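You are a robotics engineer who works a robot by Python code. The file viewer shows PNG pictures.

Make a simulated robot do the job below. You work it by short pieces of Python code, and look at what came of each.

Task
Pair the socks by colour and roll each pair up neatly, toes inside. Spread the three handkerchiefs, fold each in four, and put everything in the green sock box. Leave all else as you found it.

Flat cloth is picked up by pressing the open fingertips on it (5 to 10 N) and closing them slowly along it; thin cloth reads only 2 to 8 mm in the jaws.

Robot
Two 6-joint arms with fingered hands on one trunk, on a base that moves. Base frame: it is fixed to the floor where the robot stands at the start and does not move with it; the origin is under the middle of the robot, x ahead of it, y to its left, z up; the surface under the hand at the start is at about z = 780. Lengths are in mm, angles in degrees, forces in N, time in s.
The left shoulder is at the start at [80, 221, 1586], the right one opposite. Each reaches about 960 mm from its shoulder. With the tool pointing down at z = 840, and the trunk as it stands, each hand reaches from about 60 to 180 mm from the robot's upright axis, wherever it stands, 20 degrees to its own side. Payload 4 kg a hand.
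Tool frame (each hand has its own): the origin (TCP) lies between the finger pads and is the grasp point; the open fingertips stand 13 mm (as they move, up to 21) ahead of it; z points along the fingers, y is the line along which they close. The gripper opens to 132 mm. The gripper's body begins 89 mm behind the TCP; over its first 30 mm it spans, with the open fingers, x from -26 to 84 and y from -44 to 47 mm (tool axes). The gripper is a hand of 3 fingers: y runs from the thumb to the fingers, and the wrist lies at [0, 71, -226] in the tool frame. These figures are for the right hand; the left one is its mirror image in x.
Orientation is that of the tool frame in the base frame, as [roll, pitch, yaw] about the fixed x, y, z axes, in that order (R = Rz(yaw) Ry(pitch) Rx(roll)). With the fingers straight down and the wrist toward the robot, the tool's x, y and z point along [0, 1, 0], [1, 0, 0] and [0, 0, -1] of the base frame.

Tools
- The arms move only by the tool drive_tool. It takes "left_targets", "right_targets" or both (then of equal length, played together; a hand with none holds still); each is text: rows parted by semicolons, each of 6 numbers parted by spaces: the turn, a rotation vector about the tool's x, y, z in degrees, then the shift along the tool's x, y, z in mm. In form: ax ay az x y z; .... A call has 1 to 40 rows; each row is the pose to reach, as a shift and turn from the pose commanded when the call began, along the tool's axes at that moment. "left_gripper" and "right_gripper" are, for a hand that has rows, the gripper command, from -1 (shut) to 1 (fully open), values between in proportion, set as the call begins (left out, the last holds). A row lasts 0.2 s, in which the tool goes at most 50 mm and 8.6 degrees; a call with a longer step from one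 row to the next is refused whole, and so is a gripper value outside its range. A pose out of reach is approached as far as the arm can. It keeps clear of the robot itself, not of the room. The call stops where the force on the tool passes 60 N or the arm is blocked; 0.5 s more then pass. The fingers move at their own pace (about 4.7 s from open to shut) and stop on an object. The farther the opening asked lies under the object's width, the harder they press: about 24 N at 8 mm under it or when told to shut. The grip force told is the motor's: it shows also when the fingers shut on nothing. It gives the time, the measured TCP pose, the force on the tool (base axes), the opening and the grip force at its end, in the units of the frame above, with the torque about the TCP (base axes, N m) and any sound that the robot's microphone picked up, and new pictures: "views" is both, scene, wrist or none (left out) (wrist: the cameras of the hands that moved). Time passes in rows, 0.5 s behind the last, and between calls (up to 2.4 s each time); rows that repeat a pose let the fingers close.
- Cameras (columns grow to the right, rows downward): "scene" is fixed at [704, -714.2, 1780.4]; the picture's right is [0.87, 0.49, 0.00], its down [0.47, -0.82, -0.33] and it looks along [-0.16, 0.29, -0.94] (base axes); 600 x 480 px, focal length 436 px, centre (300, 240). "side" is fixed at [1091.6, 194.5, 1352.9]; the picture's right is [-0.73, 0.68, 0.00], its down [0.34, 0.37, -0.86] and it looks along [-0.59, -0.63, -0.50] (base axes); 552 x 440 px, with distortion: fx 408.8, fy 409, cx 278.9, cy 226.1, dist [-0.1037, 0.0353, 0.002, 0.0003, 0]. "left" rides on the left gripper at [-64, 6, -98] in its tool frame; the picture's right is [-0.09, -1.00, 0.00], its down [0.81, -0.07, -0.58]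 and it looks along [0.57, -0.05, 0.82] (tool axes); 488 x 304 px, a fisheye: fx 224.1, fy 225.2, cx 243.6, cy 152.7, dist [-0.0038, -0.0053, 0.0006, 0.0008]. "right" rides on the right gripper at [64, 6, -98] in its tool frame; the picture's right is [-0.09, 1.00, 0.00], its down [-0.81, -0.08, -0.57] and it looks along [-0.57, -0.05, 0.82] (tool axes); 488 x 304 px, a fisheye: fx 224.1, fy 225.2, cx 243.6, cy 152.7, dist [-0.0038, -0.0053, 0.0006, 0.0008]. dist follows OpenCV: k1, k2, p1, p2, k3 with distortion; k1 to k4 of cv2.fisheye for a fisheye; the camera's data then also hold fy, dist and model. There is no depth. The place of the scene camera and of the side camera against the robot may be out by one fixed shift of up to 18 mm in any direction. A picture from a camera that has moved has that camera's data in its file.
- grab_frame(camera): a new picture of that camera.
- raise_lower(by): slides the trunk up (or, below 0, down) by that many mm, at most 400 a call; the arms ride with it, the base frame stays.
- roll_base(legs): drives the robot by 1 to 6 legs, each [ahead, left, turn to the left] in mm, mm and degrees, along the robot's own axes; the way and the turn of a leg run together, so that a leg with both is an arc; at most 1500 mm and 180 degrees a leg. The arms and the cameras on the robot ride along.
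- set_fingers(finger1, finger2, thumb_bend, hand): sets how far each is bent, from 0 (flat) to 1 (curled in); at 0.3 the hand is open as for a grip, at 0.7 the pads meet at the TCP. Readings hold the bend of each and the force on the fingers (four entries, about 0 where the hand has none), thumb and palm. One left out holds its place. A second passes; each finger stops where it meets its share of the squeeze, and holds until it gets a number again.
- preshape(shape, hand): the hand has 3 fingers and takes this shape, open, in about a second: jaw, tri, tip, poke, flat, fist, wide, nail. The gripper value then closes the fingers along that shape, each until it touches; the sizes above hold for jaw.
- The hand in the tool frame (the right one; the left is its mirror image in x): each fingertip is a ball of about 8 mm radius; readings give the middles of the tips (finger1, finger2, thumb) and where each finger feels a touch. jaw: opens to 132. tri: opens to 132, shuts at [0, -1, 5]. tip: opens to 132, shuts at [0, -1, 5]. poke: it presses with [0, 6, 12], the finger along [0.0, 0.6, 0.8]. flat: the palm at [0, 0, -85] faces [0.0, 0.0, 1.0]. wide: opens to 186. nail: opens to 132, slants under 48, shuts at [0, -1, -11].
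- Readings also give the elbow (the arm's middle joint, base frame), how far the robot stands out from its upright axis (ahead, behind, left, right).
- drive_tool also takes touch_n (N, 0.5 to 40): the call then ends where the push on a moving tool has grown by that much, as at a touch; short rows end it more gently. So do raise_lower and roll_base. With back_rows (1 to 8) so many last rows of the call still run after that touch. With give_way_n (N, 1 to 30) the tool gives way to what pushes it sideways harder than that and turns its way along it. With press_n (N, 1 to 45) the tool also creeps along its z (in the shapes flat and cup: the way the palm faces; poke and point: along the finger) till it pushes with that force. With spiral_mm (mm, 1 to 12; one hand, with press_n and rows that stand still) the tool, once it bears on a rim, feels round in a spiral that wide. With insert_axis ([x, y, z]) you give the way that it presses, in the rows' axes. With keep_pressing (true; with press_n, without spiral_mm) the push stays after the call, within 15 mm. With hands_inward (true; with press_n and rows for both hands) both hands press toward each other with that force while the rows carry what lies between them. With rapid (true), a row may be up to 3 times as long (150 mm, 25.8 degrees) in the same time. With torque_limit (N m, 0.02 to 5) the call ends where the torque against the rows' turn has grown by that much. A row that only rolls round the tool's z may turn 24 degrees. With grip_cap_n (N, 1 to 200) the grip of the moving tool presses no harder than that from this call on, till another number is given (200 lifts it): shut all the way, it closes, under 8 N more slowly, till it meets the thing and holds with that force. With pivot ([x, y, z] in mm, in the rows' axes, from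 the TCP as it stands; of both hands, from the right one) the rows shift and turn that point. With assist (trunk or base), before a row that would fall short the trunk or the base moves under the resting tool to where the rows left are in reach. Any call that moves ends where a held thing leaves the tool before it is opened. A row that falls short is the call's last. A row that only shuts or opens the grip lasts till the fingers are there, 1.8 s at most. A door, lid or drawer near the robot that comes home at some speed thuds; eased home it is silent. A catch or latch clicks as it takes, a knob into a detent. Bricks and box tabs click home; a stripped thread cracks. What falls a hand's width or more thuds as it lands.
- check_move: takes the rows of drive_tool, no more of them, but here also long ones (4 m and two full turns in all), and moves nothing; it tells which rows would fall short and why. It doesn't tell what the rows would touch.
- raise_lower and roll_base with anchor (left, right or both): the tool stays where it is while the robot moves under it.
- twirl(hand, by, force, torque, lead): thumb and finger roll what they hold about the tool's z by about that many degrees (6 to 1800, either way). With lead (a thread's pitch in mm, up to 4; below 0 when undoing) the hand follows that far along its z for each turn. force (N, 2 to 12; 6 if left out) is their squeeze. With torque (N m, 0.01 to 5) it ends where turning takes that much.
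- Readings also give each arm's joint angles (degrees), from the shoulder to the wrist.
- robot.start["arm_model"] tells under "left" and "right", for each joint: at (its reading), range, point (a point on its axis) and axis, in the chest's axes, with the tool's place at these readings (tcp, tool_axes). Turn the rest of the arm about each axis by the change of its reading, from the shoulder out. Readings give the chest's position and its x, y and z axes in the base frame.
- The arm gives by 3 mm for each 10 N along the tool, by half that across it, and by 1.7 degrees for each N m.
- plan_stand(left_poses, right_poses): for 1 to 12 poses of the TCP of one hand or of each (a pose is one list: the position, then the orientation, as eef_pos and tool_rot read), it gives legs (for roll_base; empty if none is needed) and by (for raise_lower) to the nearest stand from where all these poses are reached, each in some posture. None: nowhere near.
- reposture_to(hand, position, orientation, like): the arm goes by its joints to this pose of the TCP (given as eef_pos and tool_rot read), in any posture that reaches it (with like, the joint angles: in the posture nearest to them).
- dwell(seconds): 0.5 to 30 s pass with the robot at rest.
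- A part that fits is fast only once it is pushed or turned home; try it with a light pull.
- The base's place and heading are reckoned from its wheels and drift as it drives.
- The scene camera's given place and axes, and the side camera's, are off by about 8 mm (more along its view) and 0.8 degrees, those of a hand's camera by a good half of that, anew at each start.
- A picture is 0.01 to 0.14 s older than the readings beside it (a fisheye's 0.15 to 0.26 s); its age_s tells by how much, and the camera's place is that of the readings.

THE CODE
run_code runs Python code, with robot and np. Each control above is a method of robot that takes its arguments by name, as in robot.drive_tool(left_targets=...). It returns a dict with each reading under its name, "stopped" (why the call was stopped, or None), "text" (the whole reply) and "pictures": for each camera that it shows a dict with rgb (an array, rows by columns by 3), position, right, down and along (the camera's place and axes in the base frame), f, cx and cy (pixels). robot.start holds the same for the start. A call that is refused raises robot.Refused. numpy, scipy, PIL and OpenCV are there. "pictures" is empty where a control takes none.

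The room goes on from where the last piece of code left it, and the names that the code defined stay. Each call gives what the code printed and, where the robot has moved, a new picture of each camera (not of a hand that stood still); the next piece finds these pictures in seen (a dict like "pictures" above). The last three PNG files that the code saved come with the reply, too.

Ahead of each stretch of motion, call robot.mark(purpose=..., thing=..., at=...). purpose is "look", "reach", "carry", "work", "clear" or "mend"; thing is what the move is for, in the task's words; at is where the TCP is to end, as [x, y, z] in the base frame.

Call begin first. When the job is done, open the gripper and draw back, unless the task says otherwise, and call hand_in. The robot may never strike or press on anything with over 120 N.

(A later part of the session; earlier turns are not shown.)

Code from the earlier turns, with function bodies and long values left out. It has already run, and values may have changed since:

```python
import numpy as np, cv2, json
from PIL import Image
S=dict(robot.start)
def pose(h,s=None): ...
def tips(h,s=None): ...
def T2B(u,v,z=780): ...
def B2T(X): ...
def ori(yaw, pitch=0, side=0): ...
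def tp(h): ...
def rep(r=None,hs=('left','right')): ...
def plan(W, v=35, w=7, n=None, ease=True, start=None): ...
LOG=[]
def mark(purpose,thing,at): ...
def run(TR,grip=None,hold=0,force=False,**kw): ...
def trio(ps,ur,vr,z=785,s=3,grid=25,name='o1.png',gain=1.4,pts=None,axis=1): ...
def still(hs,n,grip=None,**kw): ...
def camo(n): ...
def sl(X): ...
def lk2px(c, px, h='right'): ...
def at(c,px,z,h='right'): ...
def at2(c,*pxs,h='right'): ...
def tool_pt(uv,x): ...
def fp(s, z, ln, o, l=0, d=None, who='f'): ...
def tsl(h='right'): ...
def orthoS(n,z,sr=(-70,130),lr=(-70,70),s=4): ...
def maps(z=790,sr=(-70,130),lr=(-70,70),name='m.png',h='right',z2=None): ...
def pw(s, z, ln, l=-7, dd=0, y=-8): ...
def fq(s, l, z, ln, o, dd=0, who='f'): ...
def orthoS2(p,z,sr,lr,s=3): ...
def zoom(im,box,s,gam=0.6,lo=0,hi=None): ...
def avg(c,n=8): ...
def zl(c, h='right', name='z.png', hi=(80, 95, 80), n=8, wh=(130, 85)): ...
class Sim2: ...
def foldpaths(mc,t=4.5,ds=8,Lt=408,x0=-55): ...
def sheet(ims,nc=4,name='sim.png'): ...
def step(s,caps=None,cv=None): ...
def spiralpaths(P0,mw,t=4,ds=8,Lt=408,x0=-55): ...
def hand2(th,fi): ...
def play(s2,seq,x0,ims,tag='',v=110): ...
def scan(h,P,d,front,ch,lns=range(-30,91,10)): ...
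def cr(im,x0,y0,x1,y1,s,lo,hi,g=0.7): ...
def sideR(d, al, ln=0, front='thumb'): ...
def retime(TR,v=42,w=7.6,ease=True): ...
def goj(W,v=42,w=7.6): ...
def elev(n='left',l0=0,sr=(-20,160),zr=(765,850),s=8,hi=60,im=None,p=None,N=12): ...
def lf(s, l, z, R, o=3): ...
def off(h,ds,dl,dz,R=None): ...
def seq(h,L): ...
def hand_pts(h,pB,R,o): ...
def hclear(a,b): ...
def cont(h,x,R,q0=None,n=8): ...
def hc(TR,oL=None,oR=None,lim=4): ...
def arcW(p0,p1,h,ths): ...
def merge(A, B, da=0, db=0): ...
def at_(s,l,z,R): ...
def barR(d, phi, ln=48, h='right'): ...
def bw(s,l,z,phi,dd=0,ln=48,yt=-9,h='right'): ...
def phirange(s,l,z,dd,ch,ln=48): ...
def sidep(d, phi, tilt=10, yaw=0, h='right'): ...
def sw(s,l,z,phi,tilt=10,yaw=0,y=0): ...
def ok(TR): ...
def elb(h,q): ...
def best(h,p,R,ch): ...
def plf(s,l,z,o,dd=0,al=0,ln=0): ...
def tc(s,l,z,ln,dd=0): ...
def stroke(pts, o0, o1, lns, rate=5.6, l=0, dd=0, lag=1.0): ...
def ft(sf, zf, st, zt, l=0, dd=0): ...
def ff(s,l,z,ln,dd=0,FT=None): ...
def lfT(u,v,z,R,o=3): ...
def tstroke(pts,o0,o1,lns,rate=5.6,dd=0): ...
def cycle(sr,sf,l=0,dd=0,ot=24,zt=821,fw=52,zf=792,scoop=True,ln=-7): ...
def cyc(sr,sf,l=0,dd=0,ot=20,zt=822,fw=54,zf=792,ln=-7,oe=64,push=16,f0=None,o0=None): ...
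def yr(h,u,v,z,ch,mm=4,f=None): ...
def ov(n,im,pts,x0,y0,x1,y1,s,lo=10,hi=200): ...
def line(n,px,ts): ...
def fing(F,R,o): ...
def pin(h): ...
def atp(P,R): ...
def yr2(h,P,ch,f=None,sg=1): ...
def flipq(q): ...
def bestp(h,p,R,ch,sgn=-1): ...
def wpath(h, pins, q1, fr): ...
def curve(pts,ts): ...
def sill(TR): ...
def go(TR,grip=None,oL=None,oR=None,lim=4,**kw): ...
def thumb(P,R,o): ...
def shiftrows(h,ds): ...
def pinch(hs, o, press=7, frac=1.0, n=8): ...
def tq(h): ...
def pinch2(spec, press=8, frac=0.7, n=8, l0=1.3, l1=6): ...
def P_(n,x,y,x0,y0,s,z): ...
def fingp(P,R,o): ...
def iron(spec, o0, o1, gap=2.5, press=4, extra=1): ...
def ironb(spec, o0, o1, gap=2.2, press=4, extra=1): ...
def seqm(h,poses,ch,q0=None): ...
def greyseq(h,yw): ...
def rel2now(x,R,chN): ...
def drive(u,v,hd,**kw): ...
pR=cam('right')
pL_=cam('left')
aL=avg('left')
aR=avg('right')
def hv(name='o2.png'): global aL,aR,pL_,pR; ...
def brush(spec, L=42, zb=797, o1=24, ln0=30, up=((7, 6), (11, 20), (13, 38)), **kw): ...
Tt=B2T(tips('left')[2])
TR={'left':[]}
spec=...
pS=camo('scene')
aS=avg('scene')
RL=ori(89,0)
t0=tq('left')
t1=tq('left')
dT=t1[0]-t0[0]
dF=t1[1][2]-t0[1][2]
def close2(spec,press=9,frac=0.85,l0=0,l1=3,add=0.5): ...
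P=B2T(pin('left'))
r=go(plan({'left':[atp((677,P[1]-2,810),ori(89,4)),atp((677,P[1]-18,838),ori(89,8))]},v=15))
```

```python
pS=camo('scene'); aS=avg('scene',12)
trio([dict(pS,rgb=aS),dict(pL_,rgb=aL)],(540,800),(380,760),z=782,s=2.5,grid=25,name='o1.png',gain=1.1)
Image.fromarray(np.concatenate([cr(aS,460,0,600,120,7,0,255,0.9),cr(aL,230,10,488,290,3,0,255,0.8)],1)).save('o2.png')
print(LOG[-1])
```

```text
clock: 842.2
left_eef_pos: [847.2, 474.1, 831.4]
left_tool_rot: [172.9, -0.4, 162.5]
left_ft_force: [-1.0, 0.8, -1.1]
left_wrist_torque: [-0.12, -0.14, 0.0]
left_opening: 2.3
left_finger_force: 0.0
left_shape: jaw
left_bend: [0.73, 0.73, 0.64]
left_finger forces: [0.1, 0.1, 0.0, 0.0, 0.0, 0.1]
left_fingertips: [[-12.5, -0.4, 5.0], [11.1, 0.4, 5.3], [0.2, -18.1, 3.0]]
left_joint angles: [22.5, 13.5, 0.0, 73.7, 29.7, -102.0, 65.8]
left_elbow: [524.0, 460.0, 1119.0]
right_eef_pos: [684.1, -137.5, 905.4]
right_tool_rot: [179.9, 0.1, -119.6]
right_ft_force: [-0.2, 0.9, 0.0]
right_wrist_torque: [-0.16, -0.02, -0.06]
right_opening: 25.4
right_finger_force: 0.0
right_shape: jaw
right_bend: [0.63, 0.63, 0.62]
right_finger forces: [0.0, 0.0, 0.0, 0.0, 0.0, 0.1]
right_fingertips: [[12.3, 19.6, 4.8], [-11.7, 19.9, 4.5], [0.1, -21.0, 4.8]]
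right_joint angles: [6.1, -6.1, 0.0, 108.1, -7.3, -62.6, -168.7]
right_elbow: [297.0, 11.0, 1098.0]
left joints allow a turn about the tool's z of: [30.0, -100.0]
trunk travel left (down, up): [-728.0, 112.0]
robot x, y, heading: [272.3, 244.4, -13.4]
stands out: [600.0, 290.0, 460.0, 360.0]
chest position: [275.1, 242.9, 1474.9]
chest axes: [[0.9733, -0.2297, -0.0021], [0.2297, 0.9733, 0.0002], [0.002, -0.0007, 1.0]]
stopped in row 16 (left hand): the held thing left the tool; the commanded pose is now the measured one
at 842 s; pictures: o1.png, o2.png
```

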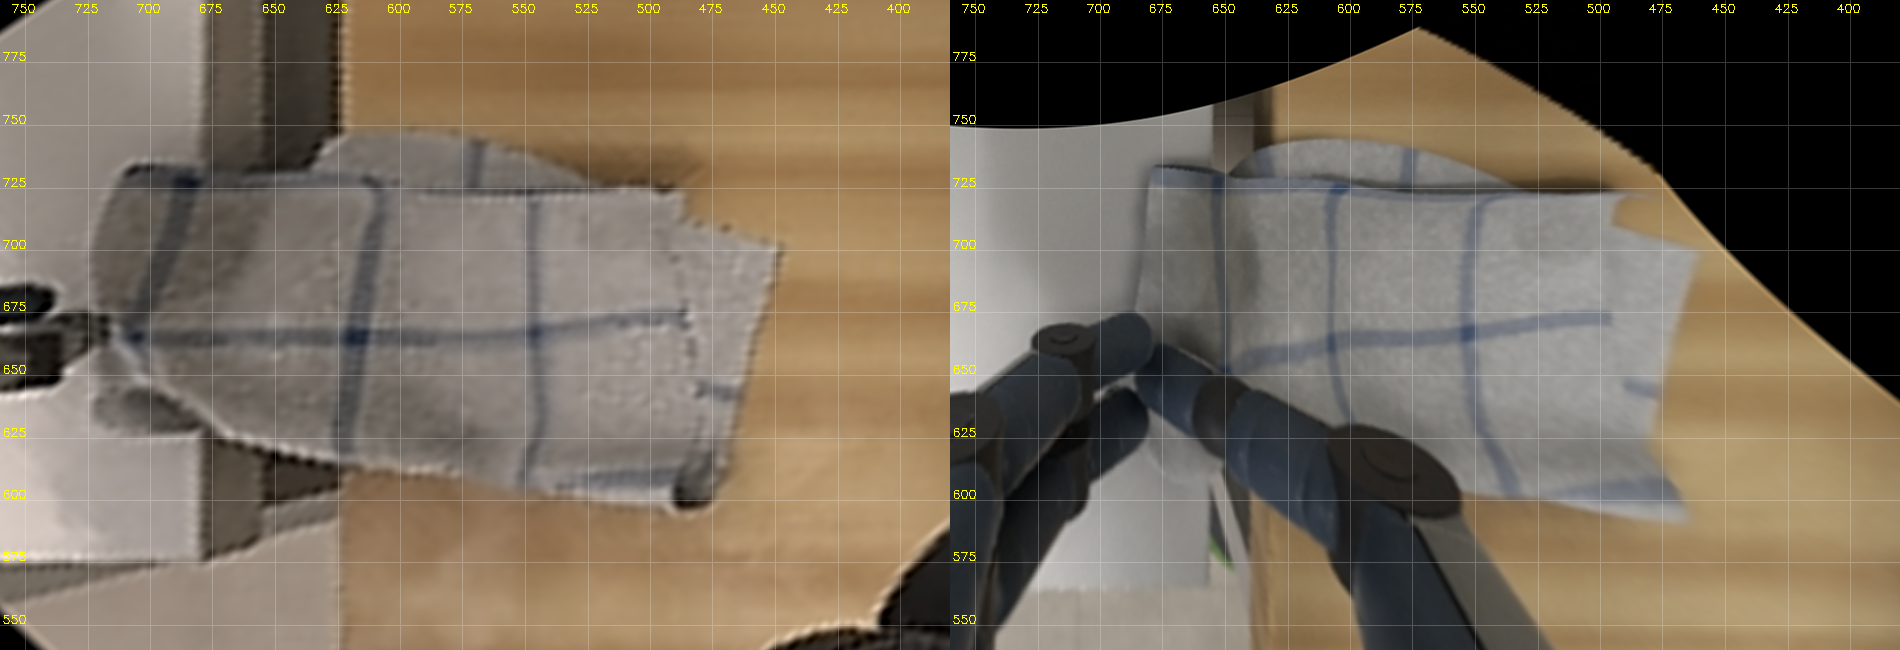

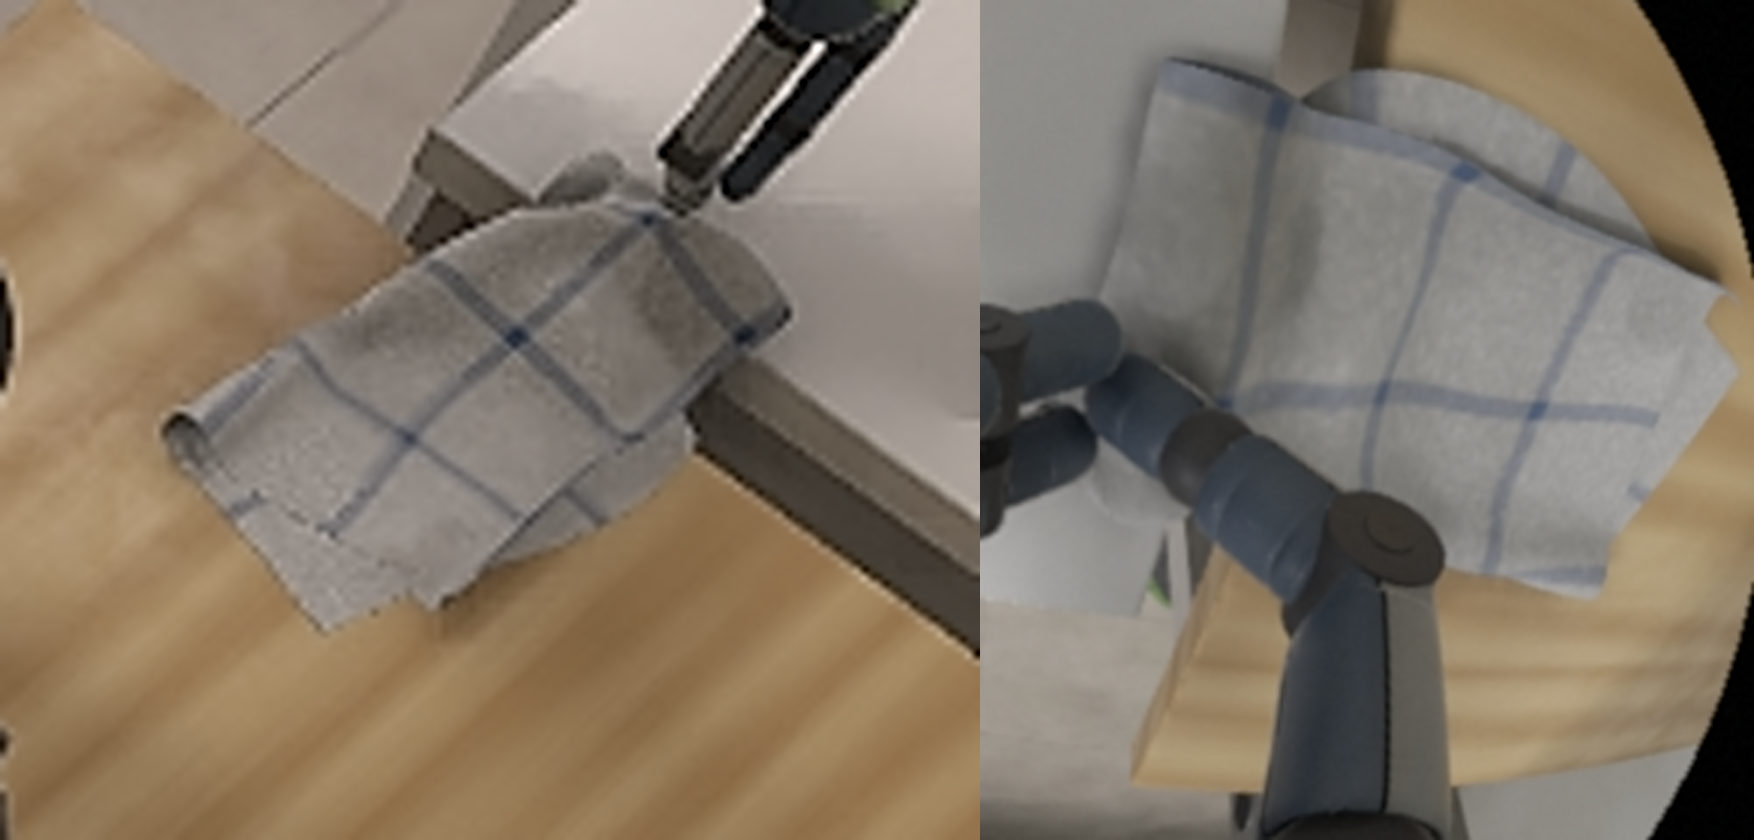

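```python
mark('mend','grey handkerchief: draw it back onto the table',(688,470,796))
R=ori(89,0)
r=go(plan({'left':[((677,690,856),ori(89,5)),((684,590,856),ori(89,1)),((688,520,835),R),((688,515,797.5),R)]},v=32),grip={'left':14}); rep(r,('left',))
if not r['stopped']:
    r=still(['left'],2,press_n=3); z=tp('left')[2]; print(tp('left'),tq('left'))
    r=go(plan({'left':[((688,470,z),R)]},v=10),press_n=3); rep(r,('left',))
hv(); pS=camo('scene'); aS=avg('scene',12)
trio([dict(pS,rgb=aS),dict(pL_,rgb=aL)],(540,800),(340,720),z=782,s=2.5,grid=25,name='o1.png',gain=1.1)
```

```text
hand gap [520, 512, 491, 463, 435, 407, 380, 368, 368, 367] lowest 783
sim left 10 rows, err 0.0 margins [ 85.  75.  65. 124.   9.  89.] end [  3.  10.  71.  40. -88.  79.]
arm clearance 442
  > left joints allow a turn about the tool's z of: [70.0, -80.0]
left T [688.1 515.2 797.8] yaw 89 z [ 0. -0. -1.] F [-0.4  0.5 -0.8] open 14.2 grip 0.1 tips [[-12.3, 15.5, 5.3], [12.6, 15.2, 5.3], [-0.4, -16.5, 3.4]] ff [0.0, 0.0, 0.0, 0.1, 0.1, 0.1] q [  3.  10.  72.  40. -88.  79.]
t 845.0 chest [ 193.  312. 1475.] [272.3, 244.3, -13.4]
[687.70290087 515.04184309 795.6       ] (array([ 0.083, -0.068, -0.03 ]), array([0. , 0.5, 0.4]))
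hand gap [364, 357, 349, 341, 333, 326, 322] lowest 781
sim left 7 rows, err 0.1 margins [104.  76.  69. 124.  28.  89.] end [ -3.  10.  72.  40. -84.  83.]
arm clearance 404
  > left joints allow a turn about the tool's z of: [270.0, -70.0]
left T [688.4 470.2 795.3] yaw 89 z [-0.  0. -1.] F [-0.8  2.3  4.8] open 14.2 grip 0.1 tips [[-12.3, 15.5, 5.3], [12.6, 15.2, 5.3], [-0.4, -16.5, 3.4]] ff [0.0, 0.0, 0.0, 0.0, 0.1, 0.0] q [ -3.  10.  72.  40. -84.  83.]
t 847.8 chest [ 193.  312. 1475.] [272.3, 244.3, -13.4]
at 848 s; pictures: scene, left, side, o2.png, o1.png
```

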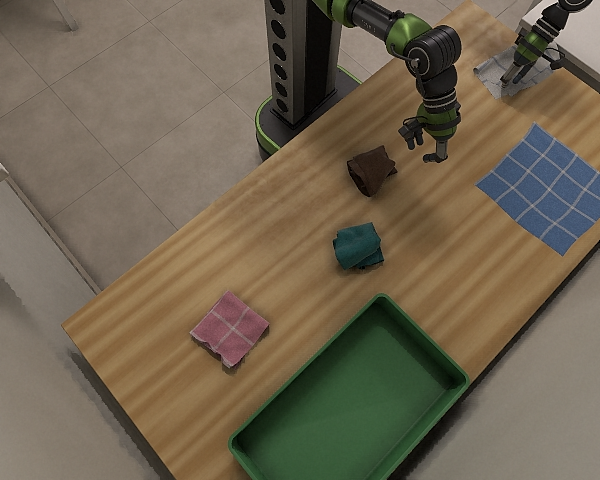

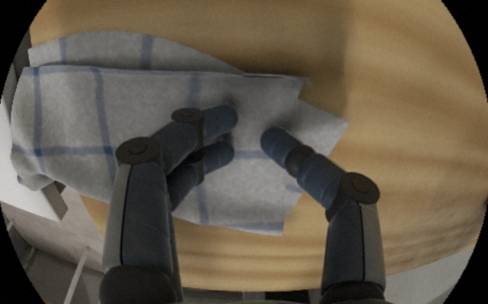

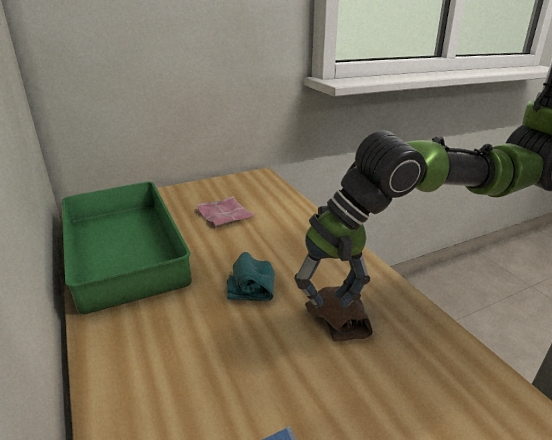

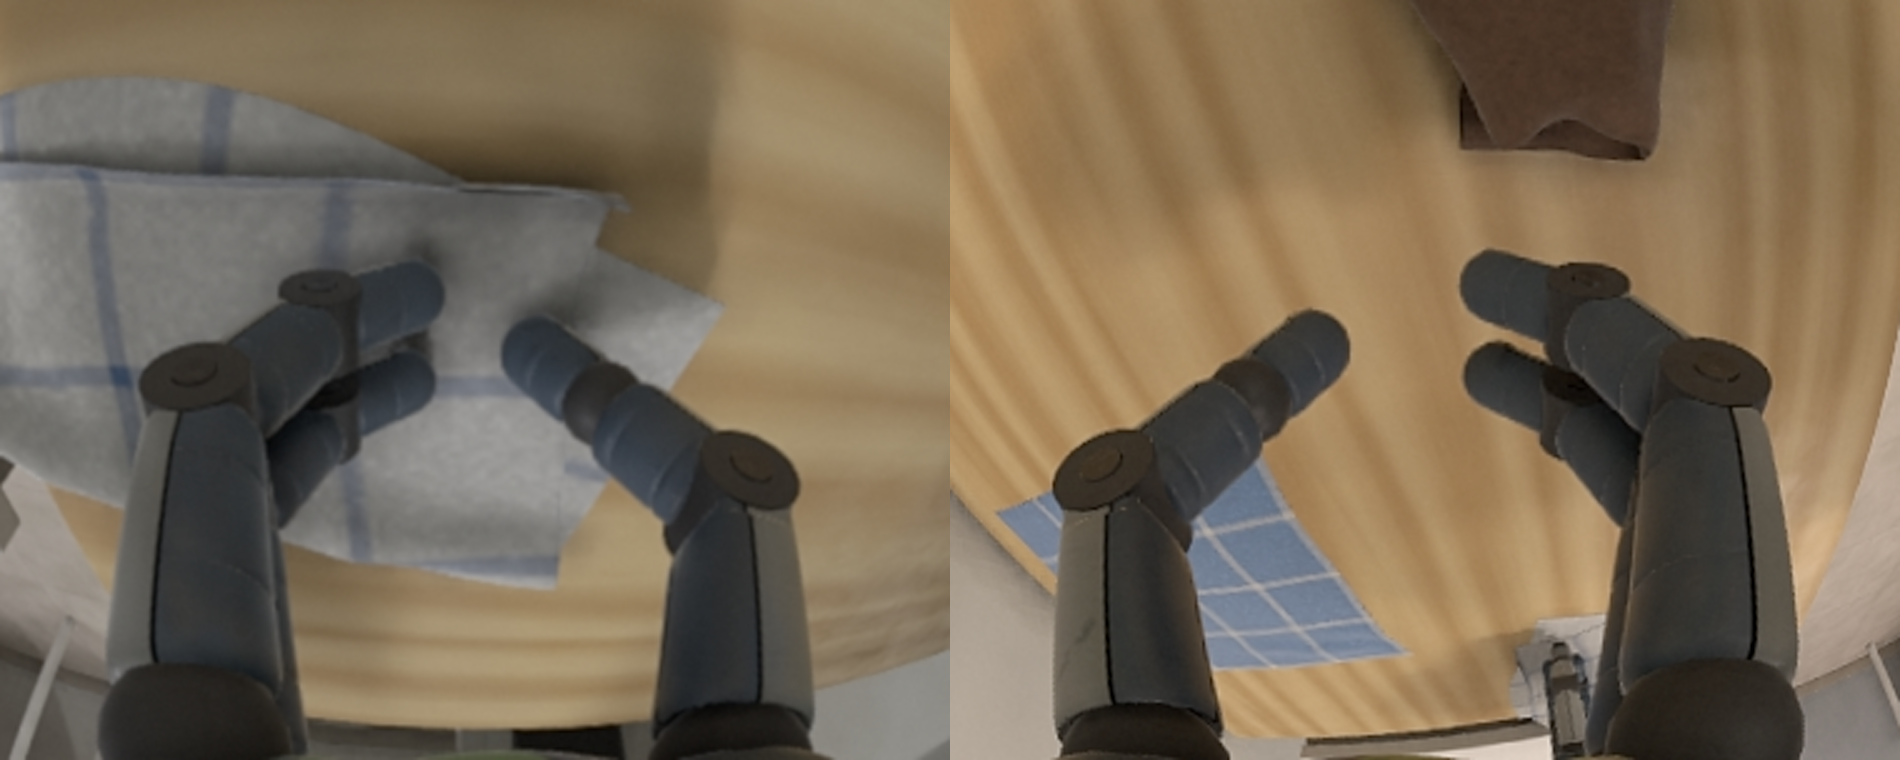

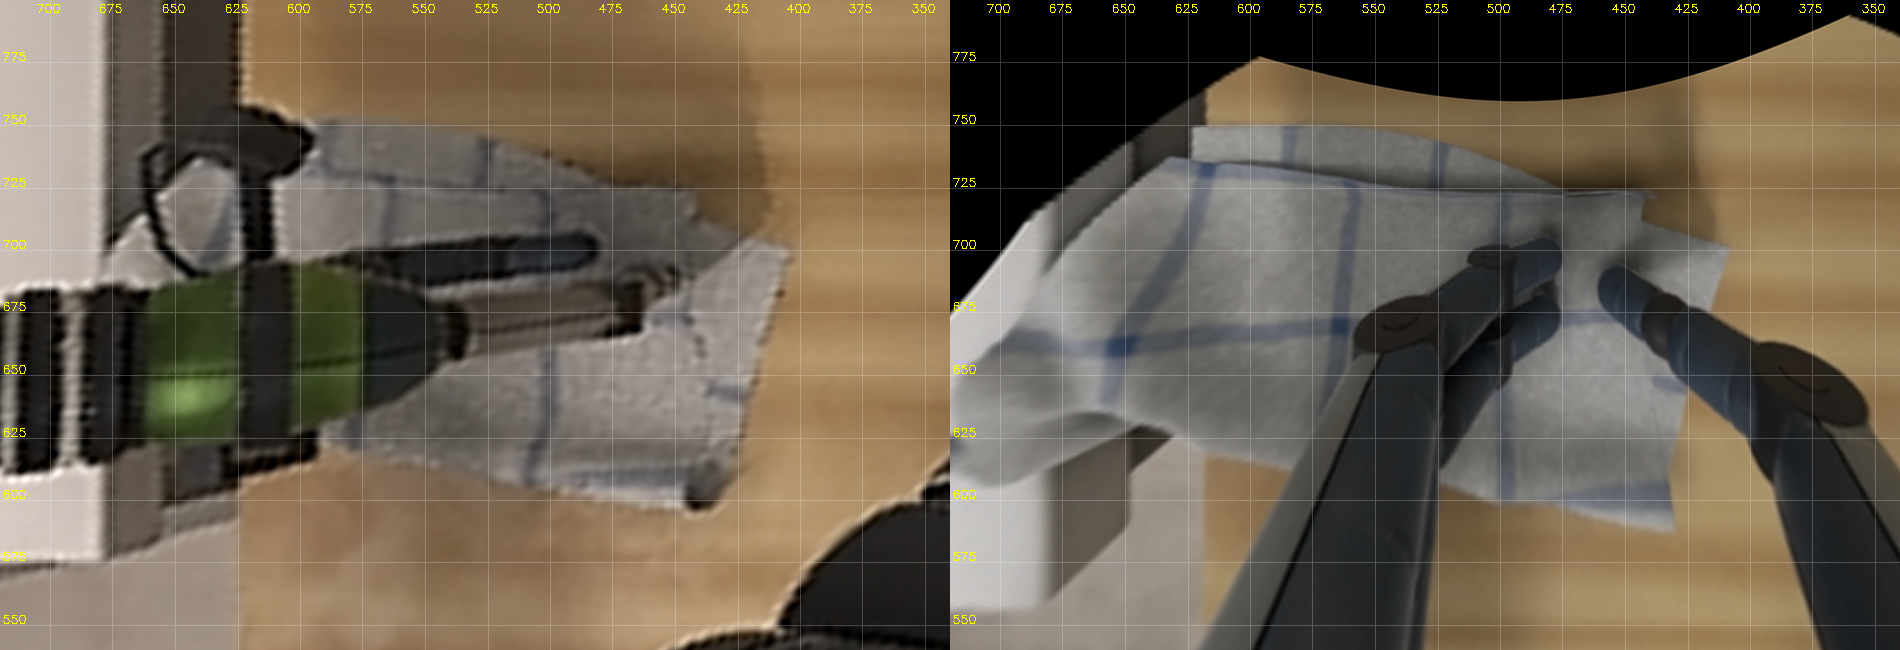

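```python
mark('mend','grey handkerchief: draw it back onto the table',(688,325,796))
z=tp('left')[2]
r=go(plan({'left':[((688,330,z),R)]},v=16),press_n=3); rep(r,('left',))
r=go(plan({'left':[((688,332,820),R),((680,420,880),ori(100,0))]},v=30),grip={'left':26}); rep(r,('left',))
hv(); pS=camo('scene'); aS=avg('scene',12)
trio([dict(pS,rgb=aS),dict(pL_,rgb=aL)],(540,800),(230,610),z=782,s=2.5,grid=25,name='o1.png',gain=1.1)
```

```text
hand gap [316, 304, 289, 275, 260, 246, 231, 217, 203, 191, 184] lowest 781
sim left 11 rows, err 0.3 margins [ 86.  76.  64. 123.  31.  76.] end [-21.  13.  66.  40. -72.  96.]
arm clearance 264
  > left joints allow a turn about the tool's z of: [290.0, -60.0]
left T [688.2 329.6 795.5] yaw 89 z [ 0. -0. -1.] F [-0.7  1.7  3.1] open 13.9 grip 0.1 tips [[-12.3, 15.5, 5.3], [12.6, 15.2, 5.3], [-0.4, -16.5, 3.4]] ff [0.0, 0.1, 0.0, 0.1, 0.0, 0.0] q [-21.  13.  67.  41. -72.  96.]
t 850.5 chest [ 193.  311. 1475.] [272.3, 244.3, -13.4]
hand gap [184, 184, 191, 206, 226, 247, 260] lowest 792
sim left 7 rows, err 0.3 margins [ 86.  71.  55. 124.  31.  65.] end [-10.   5.  92.  38. -84. 107.]
arm clearance 265
  > left joints allow a turn about the tool's z of: [50.0, -50.0]
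left T [680.2 420.2 879. ] yaw 100 z [ 0.  0. -1.] F [-0.7  0.8 -1.1] open 25.1 grip 0.0 tips [[-12.2, 20.5, 5.1], [11.5, 21.0, 5.2], [-0.7, -21.9, 4.1]] ff [0.0, 0.1, 0.0, 0.0, 0.0, 0.0] q [-10.   4.  92.  38. -84. 107.]
t 852.8 chest [ 193.  312. 1475.] [272.3, 244.3, -13.4]
at 853 s; pictures: scene, left, side, o2.png, o1.png
```

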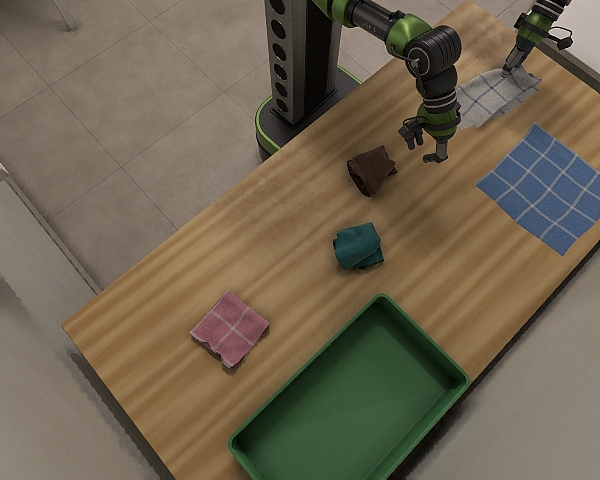

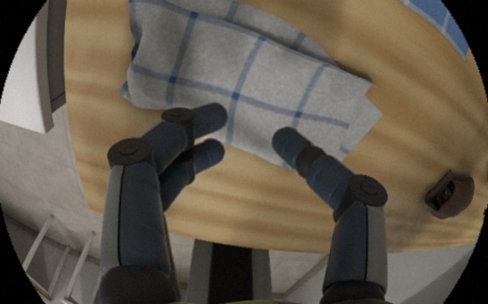

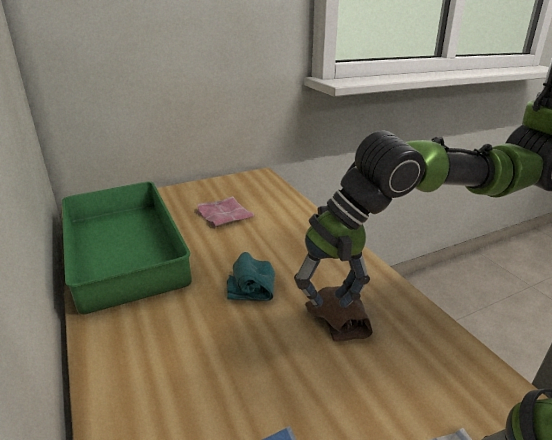

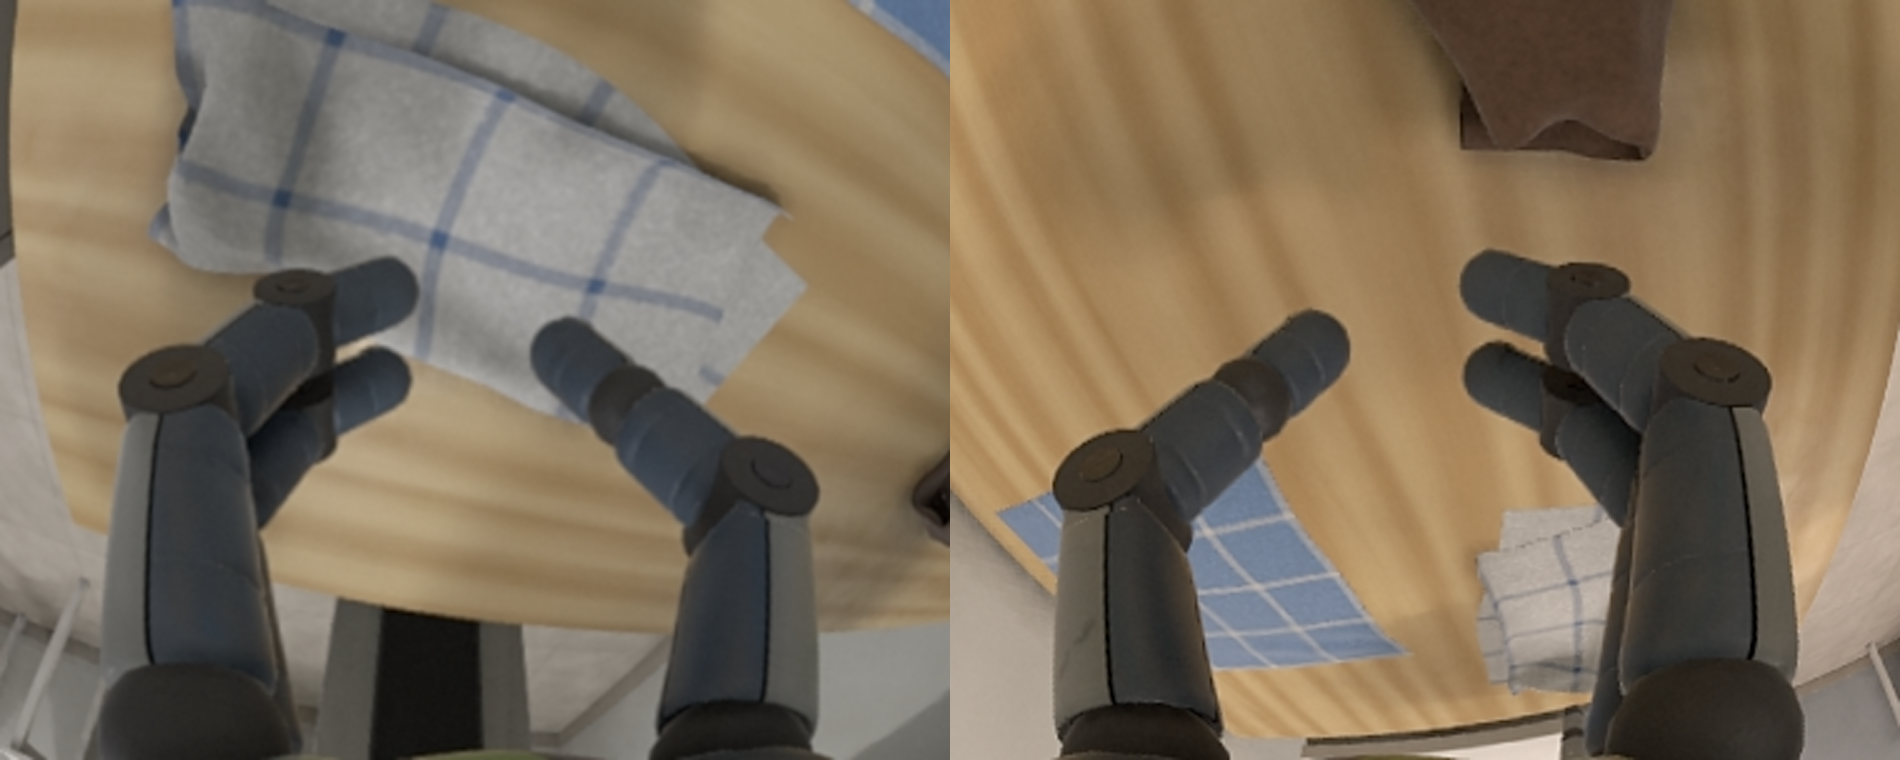

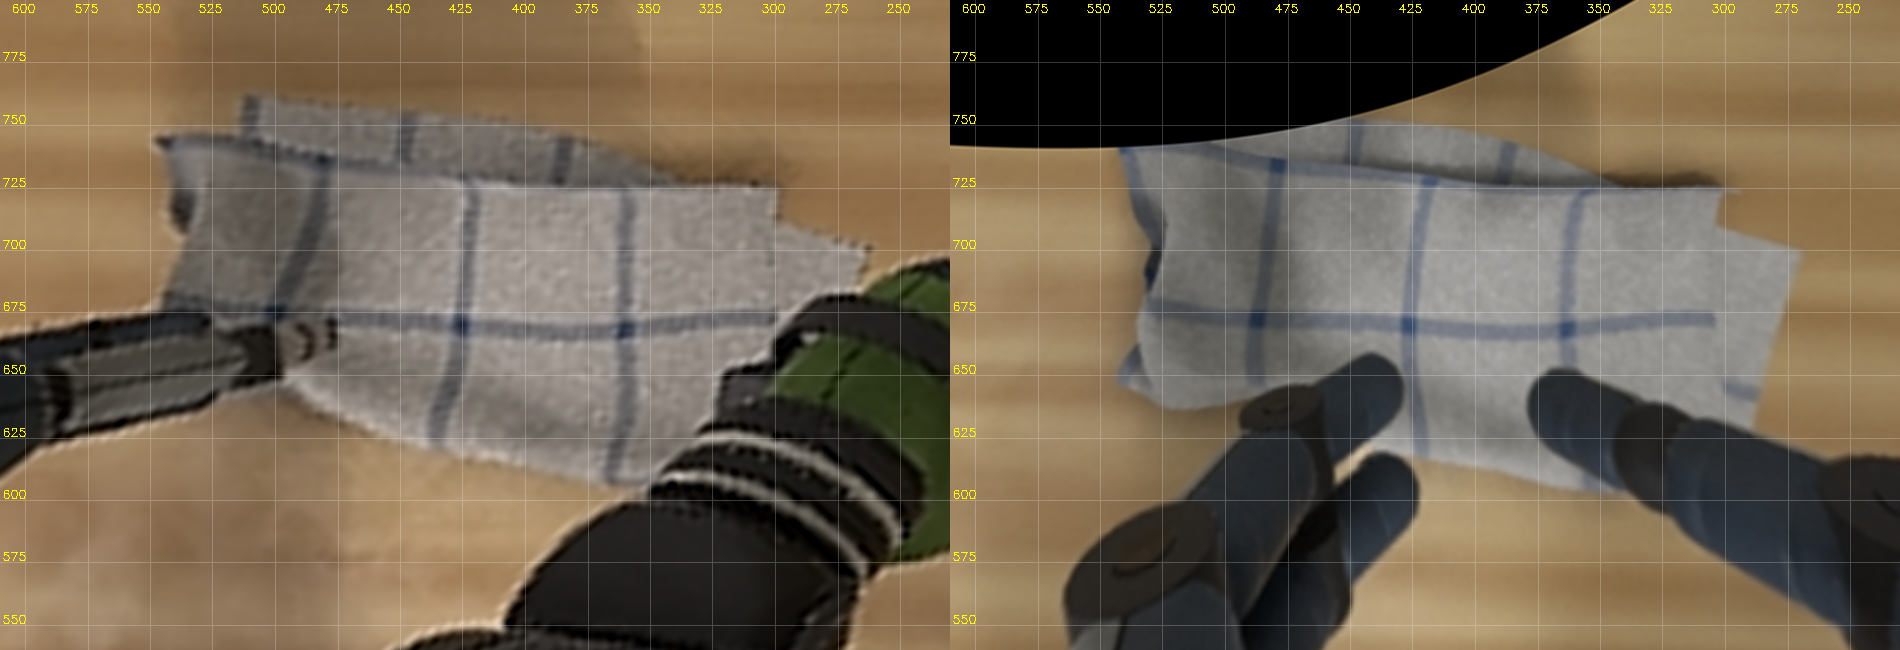

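```python
mark('mend','grey handkerchief: take the top layer by its corners',(737,527,815))
RL=ori(167,3); RR=ori(172,3)
W={'left':[((705,490,870),ori(135,2)),fingp((720,529,835),RL,19),fingp((720,529,817),RL,19)],
   'right':[((705,190,880),ori(169,2)),fingp((702,316,835),RR,19),fingp((702,319,817),RR,19)]}
r=go(plan(W,v=36,w=7.5),grip={'left':19,'right':19}); rep(r); hv()
trio([dict(pL_,rgb=aL),dict(pR,rgb=aR)],(580,800),(230,590),z=782,s=2.6,grid=25,name='o1.png',gain=1.1)
```

```text
hand gap [257, 250, 242, 232, 220, 204, 185, 162, 140, 122, 112, 110] lowest 806
sim left 12 rows, err 0.1 margins [ 98.  69.  54. 127.  32.   8.] end [ -3.   7.  80.  10. -51. 163.]
sim right 12 rows, err 0.1 margins [ 79.  60.  40. 138.  51.   5.] end [ -28.   10.   76.  -26.  -58. -133.]
arm clearance 209
  > left joints allow a turn about the tool's z of: [340.0, 0.0]
  > right joints allow a turn about the tool's z of: [320.0, -20.0]
left T [737.1 525.7 820.5] yaw 167 z [-0.05  0.01 -1.  ] F [-0.7  0.5 -0.2] open 18.8 grip 0.0 tips [[-11.9, 17.6, 5.2], [11.9, 17.0, 5.4], [0.0, -18.9, 4.5]] ff [0.0, 0.1, 0.1, 0.0, 0.0, 0.0] q [ -3.   7.  80.  10. -51. 163.]
right T [719.9 317.2 821.3] yaw 172 z [-0.05  0.01 -1.  ] F [-0.6  0.9  0.6] open 19.1 grip 0.2 tips [[11.7, 17.3, 5.6], [-12.7, 17.1, 4.9], [-0.3, -19.5, 4.1]] ff [0.0, 0.0, 0.1, 0.1, 0.1, 0.0] q [ -28.   10.   76.  -27.  -59. -132.]
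t 855.8 chest [ 194.  313. 1475.] [272.3, 244.3, -13.4]
at 856 s; pictures: scene, right, left, side, o2.png, o1.png
```

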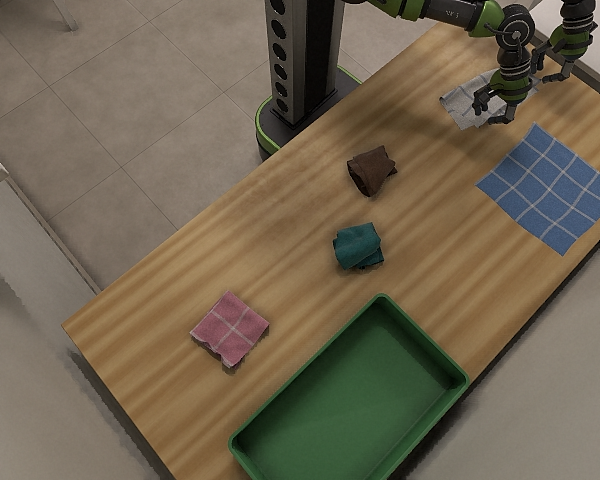

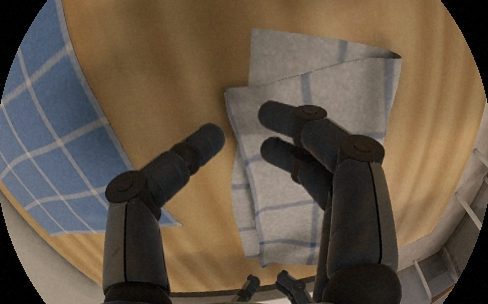

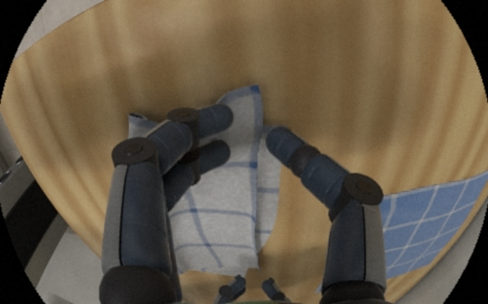

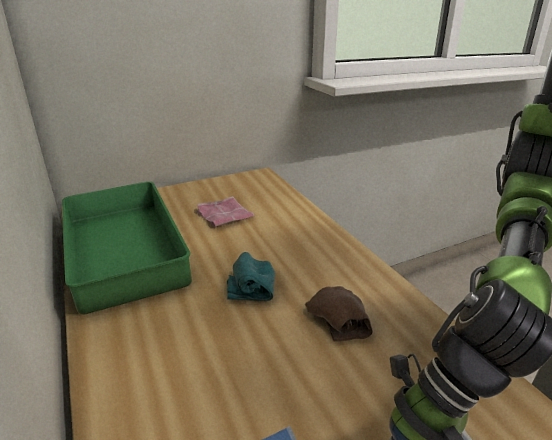

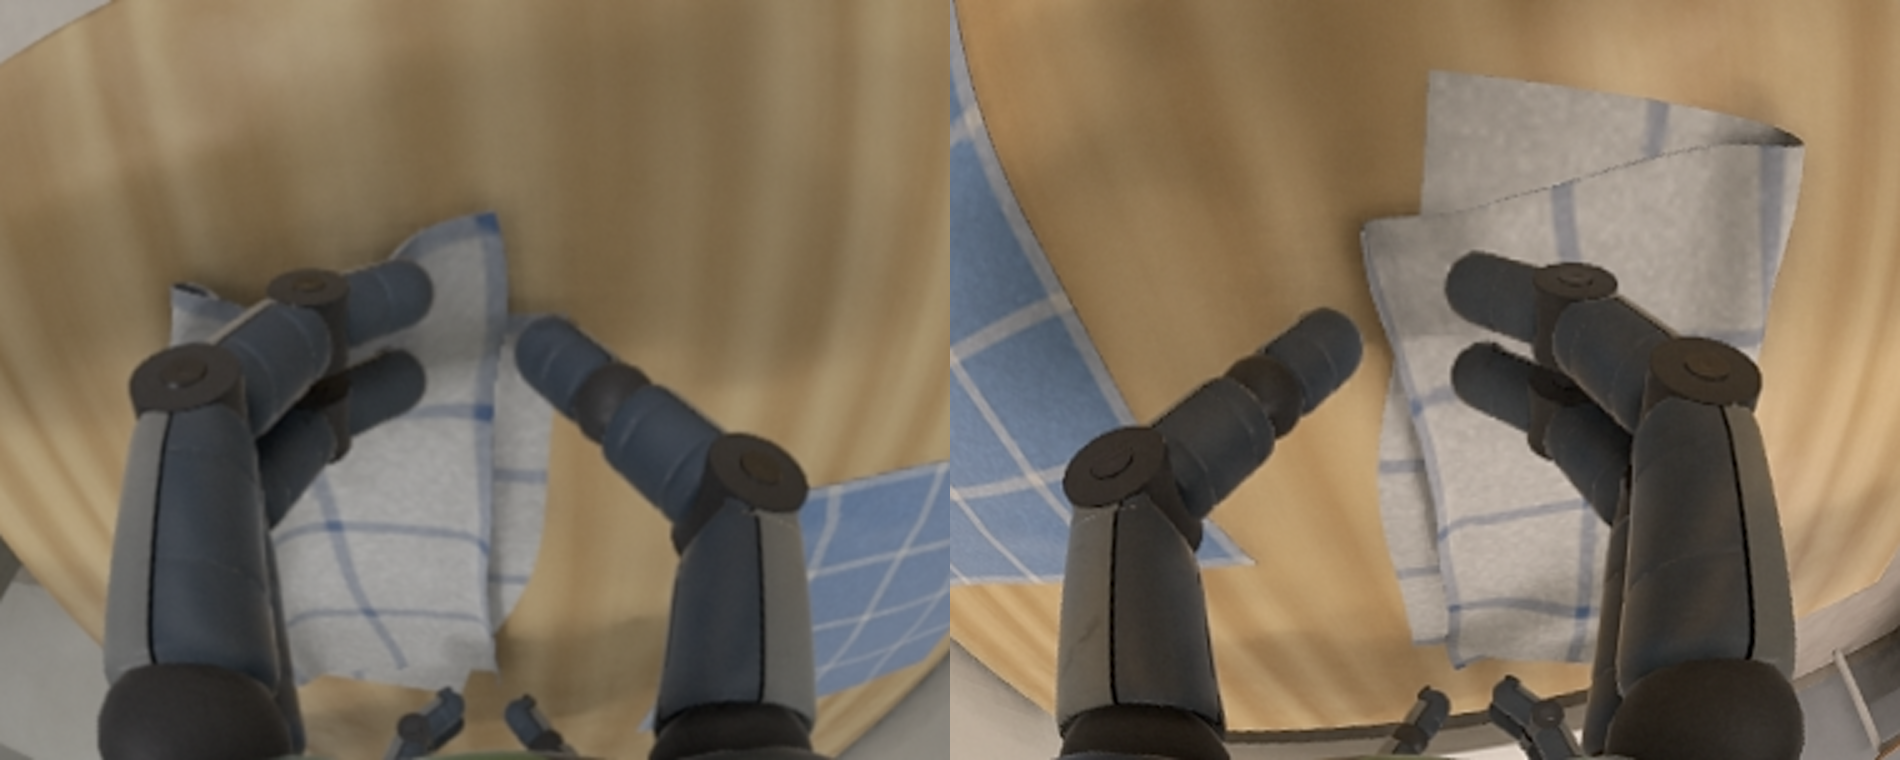

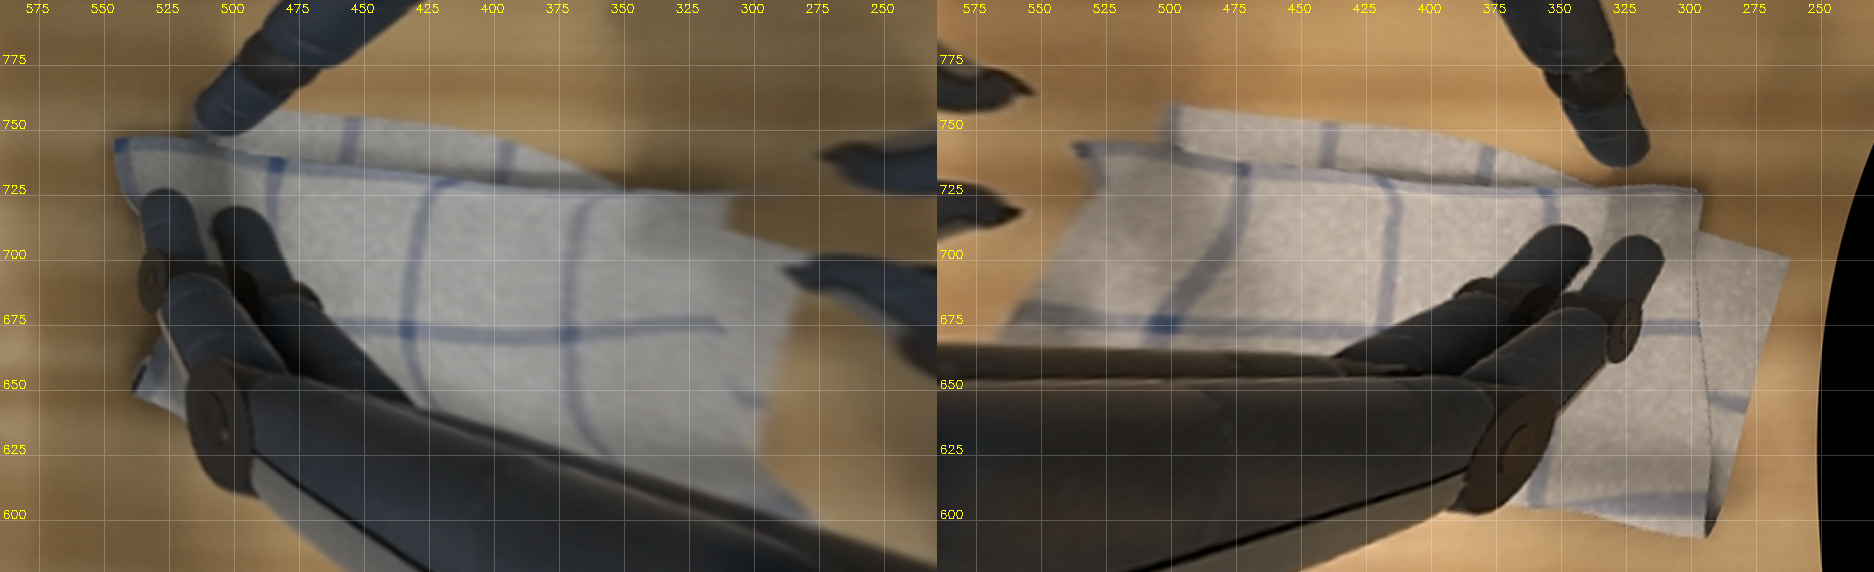

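```python
def land(W,press=8,v=14):
    r=go(plan(W,v=v)); t0={h:tq(h) for h in W}
    r=still(list(W),3,press_n=press)
    for h in W:
        t1=tq(h); dT=t1[0]-t0[h][0]; dF=t1[1][2]-t0[h][1][2]
        print(h,'free',t0[h][1],'F %.1f'%dF,'centre of load y %.1f x %.1f'%(dT[0]/dF*1000,-dT[1]/dF*1000),S[h+'_finger forces'],S[h+'_fingertips'],tp(h).round(1))
    return r
RL=ori(167,3); RR=ori(172,3.5)
r=land({'left':[fingp((721.5,531,794),RL,19)],'right':[fingp((702,319,794),RR,19)]}); hv()
```

```text
hand gap [110, 111, 112, 112] lowest 783
sim left 4 rows, err 0.1 margins [104.  73.  68. 153.  65.   9.] end [ -3.   8.  75.  11. -47. 162.]
sim right 4 rows, err 0.1 margins [ 79.  76.  69. 137.  57.  40.] end [ -27.   11.   71.  -27.  -55. -131.]
arm clearance 209
left free [ 0.   1.  -0.6] F 10.2 centre of load y 18.1 x 5.9 [0.1, 0.1, 0.0, 0.1, 9.0, 0.0] [[-11.9, 17.6, 5.2], [11.9, 17.0, 5.4], [0.0, -16.9, 2.9]] [740.1 526.8 794.5]
right free [-0.3  0.7 -0.5] F 10.0 centre of load y 25.4 x -2.6 [0.0, 0.0, 0.1, 0.0, 9.4, 0.0] [[11.7, 17.3, 5.6], [-12.7, 17.1, 4.9], [0.1, -16.6, 2.9]] [720.3 316.6 794.7]
at 858 s; pictures: scene, right, left, side, o2.png
```

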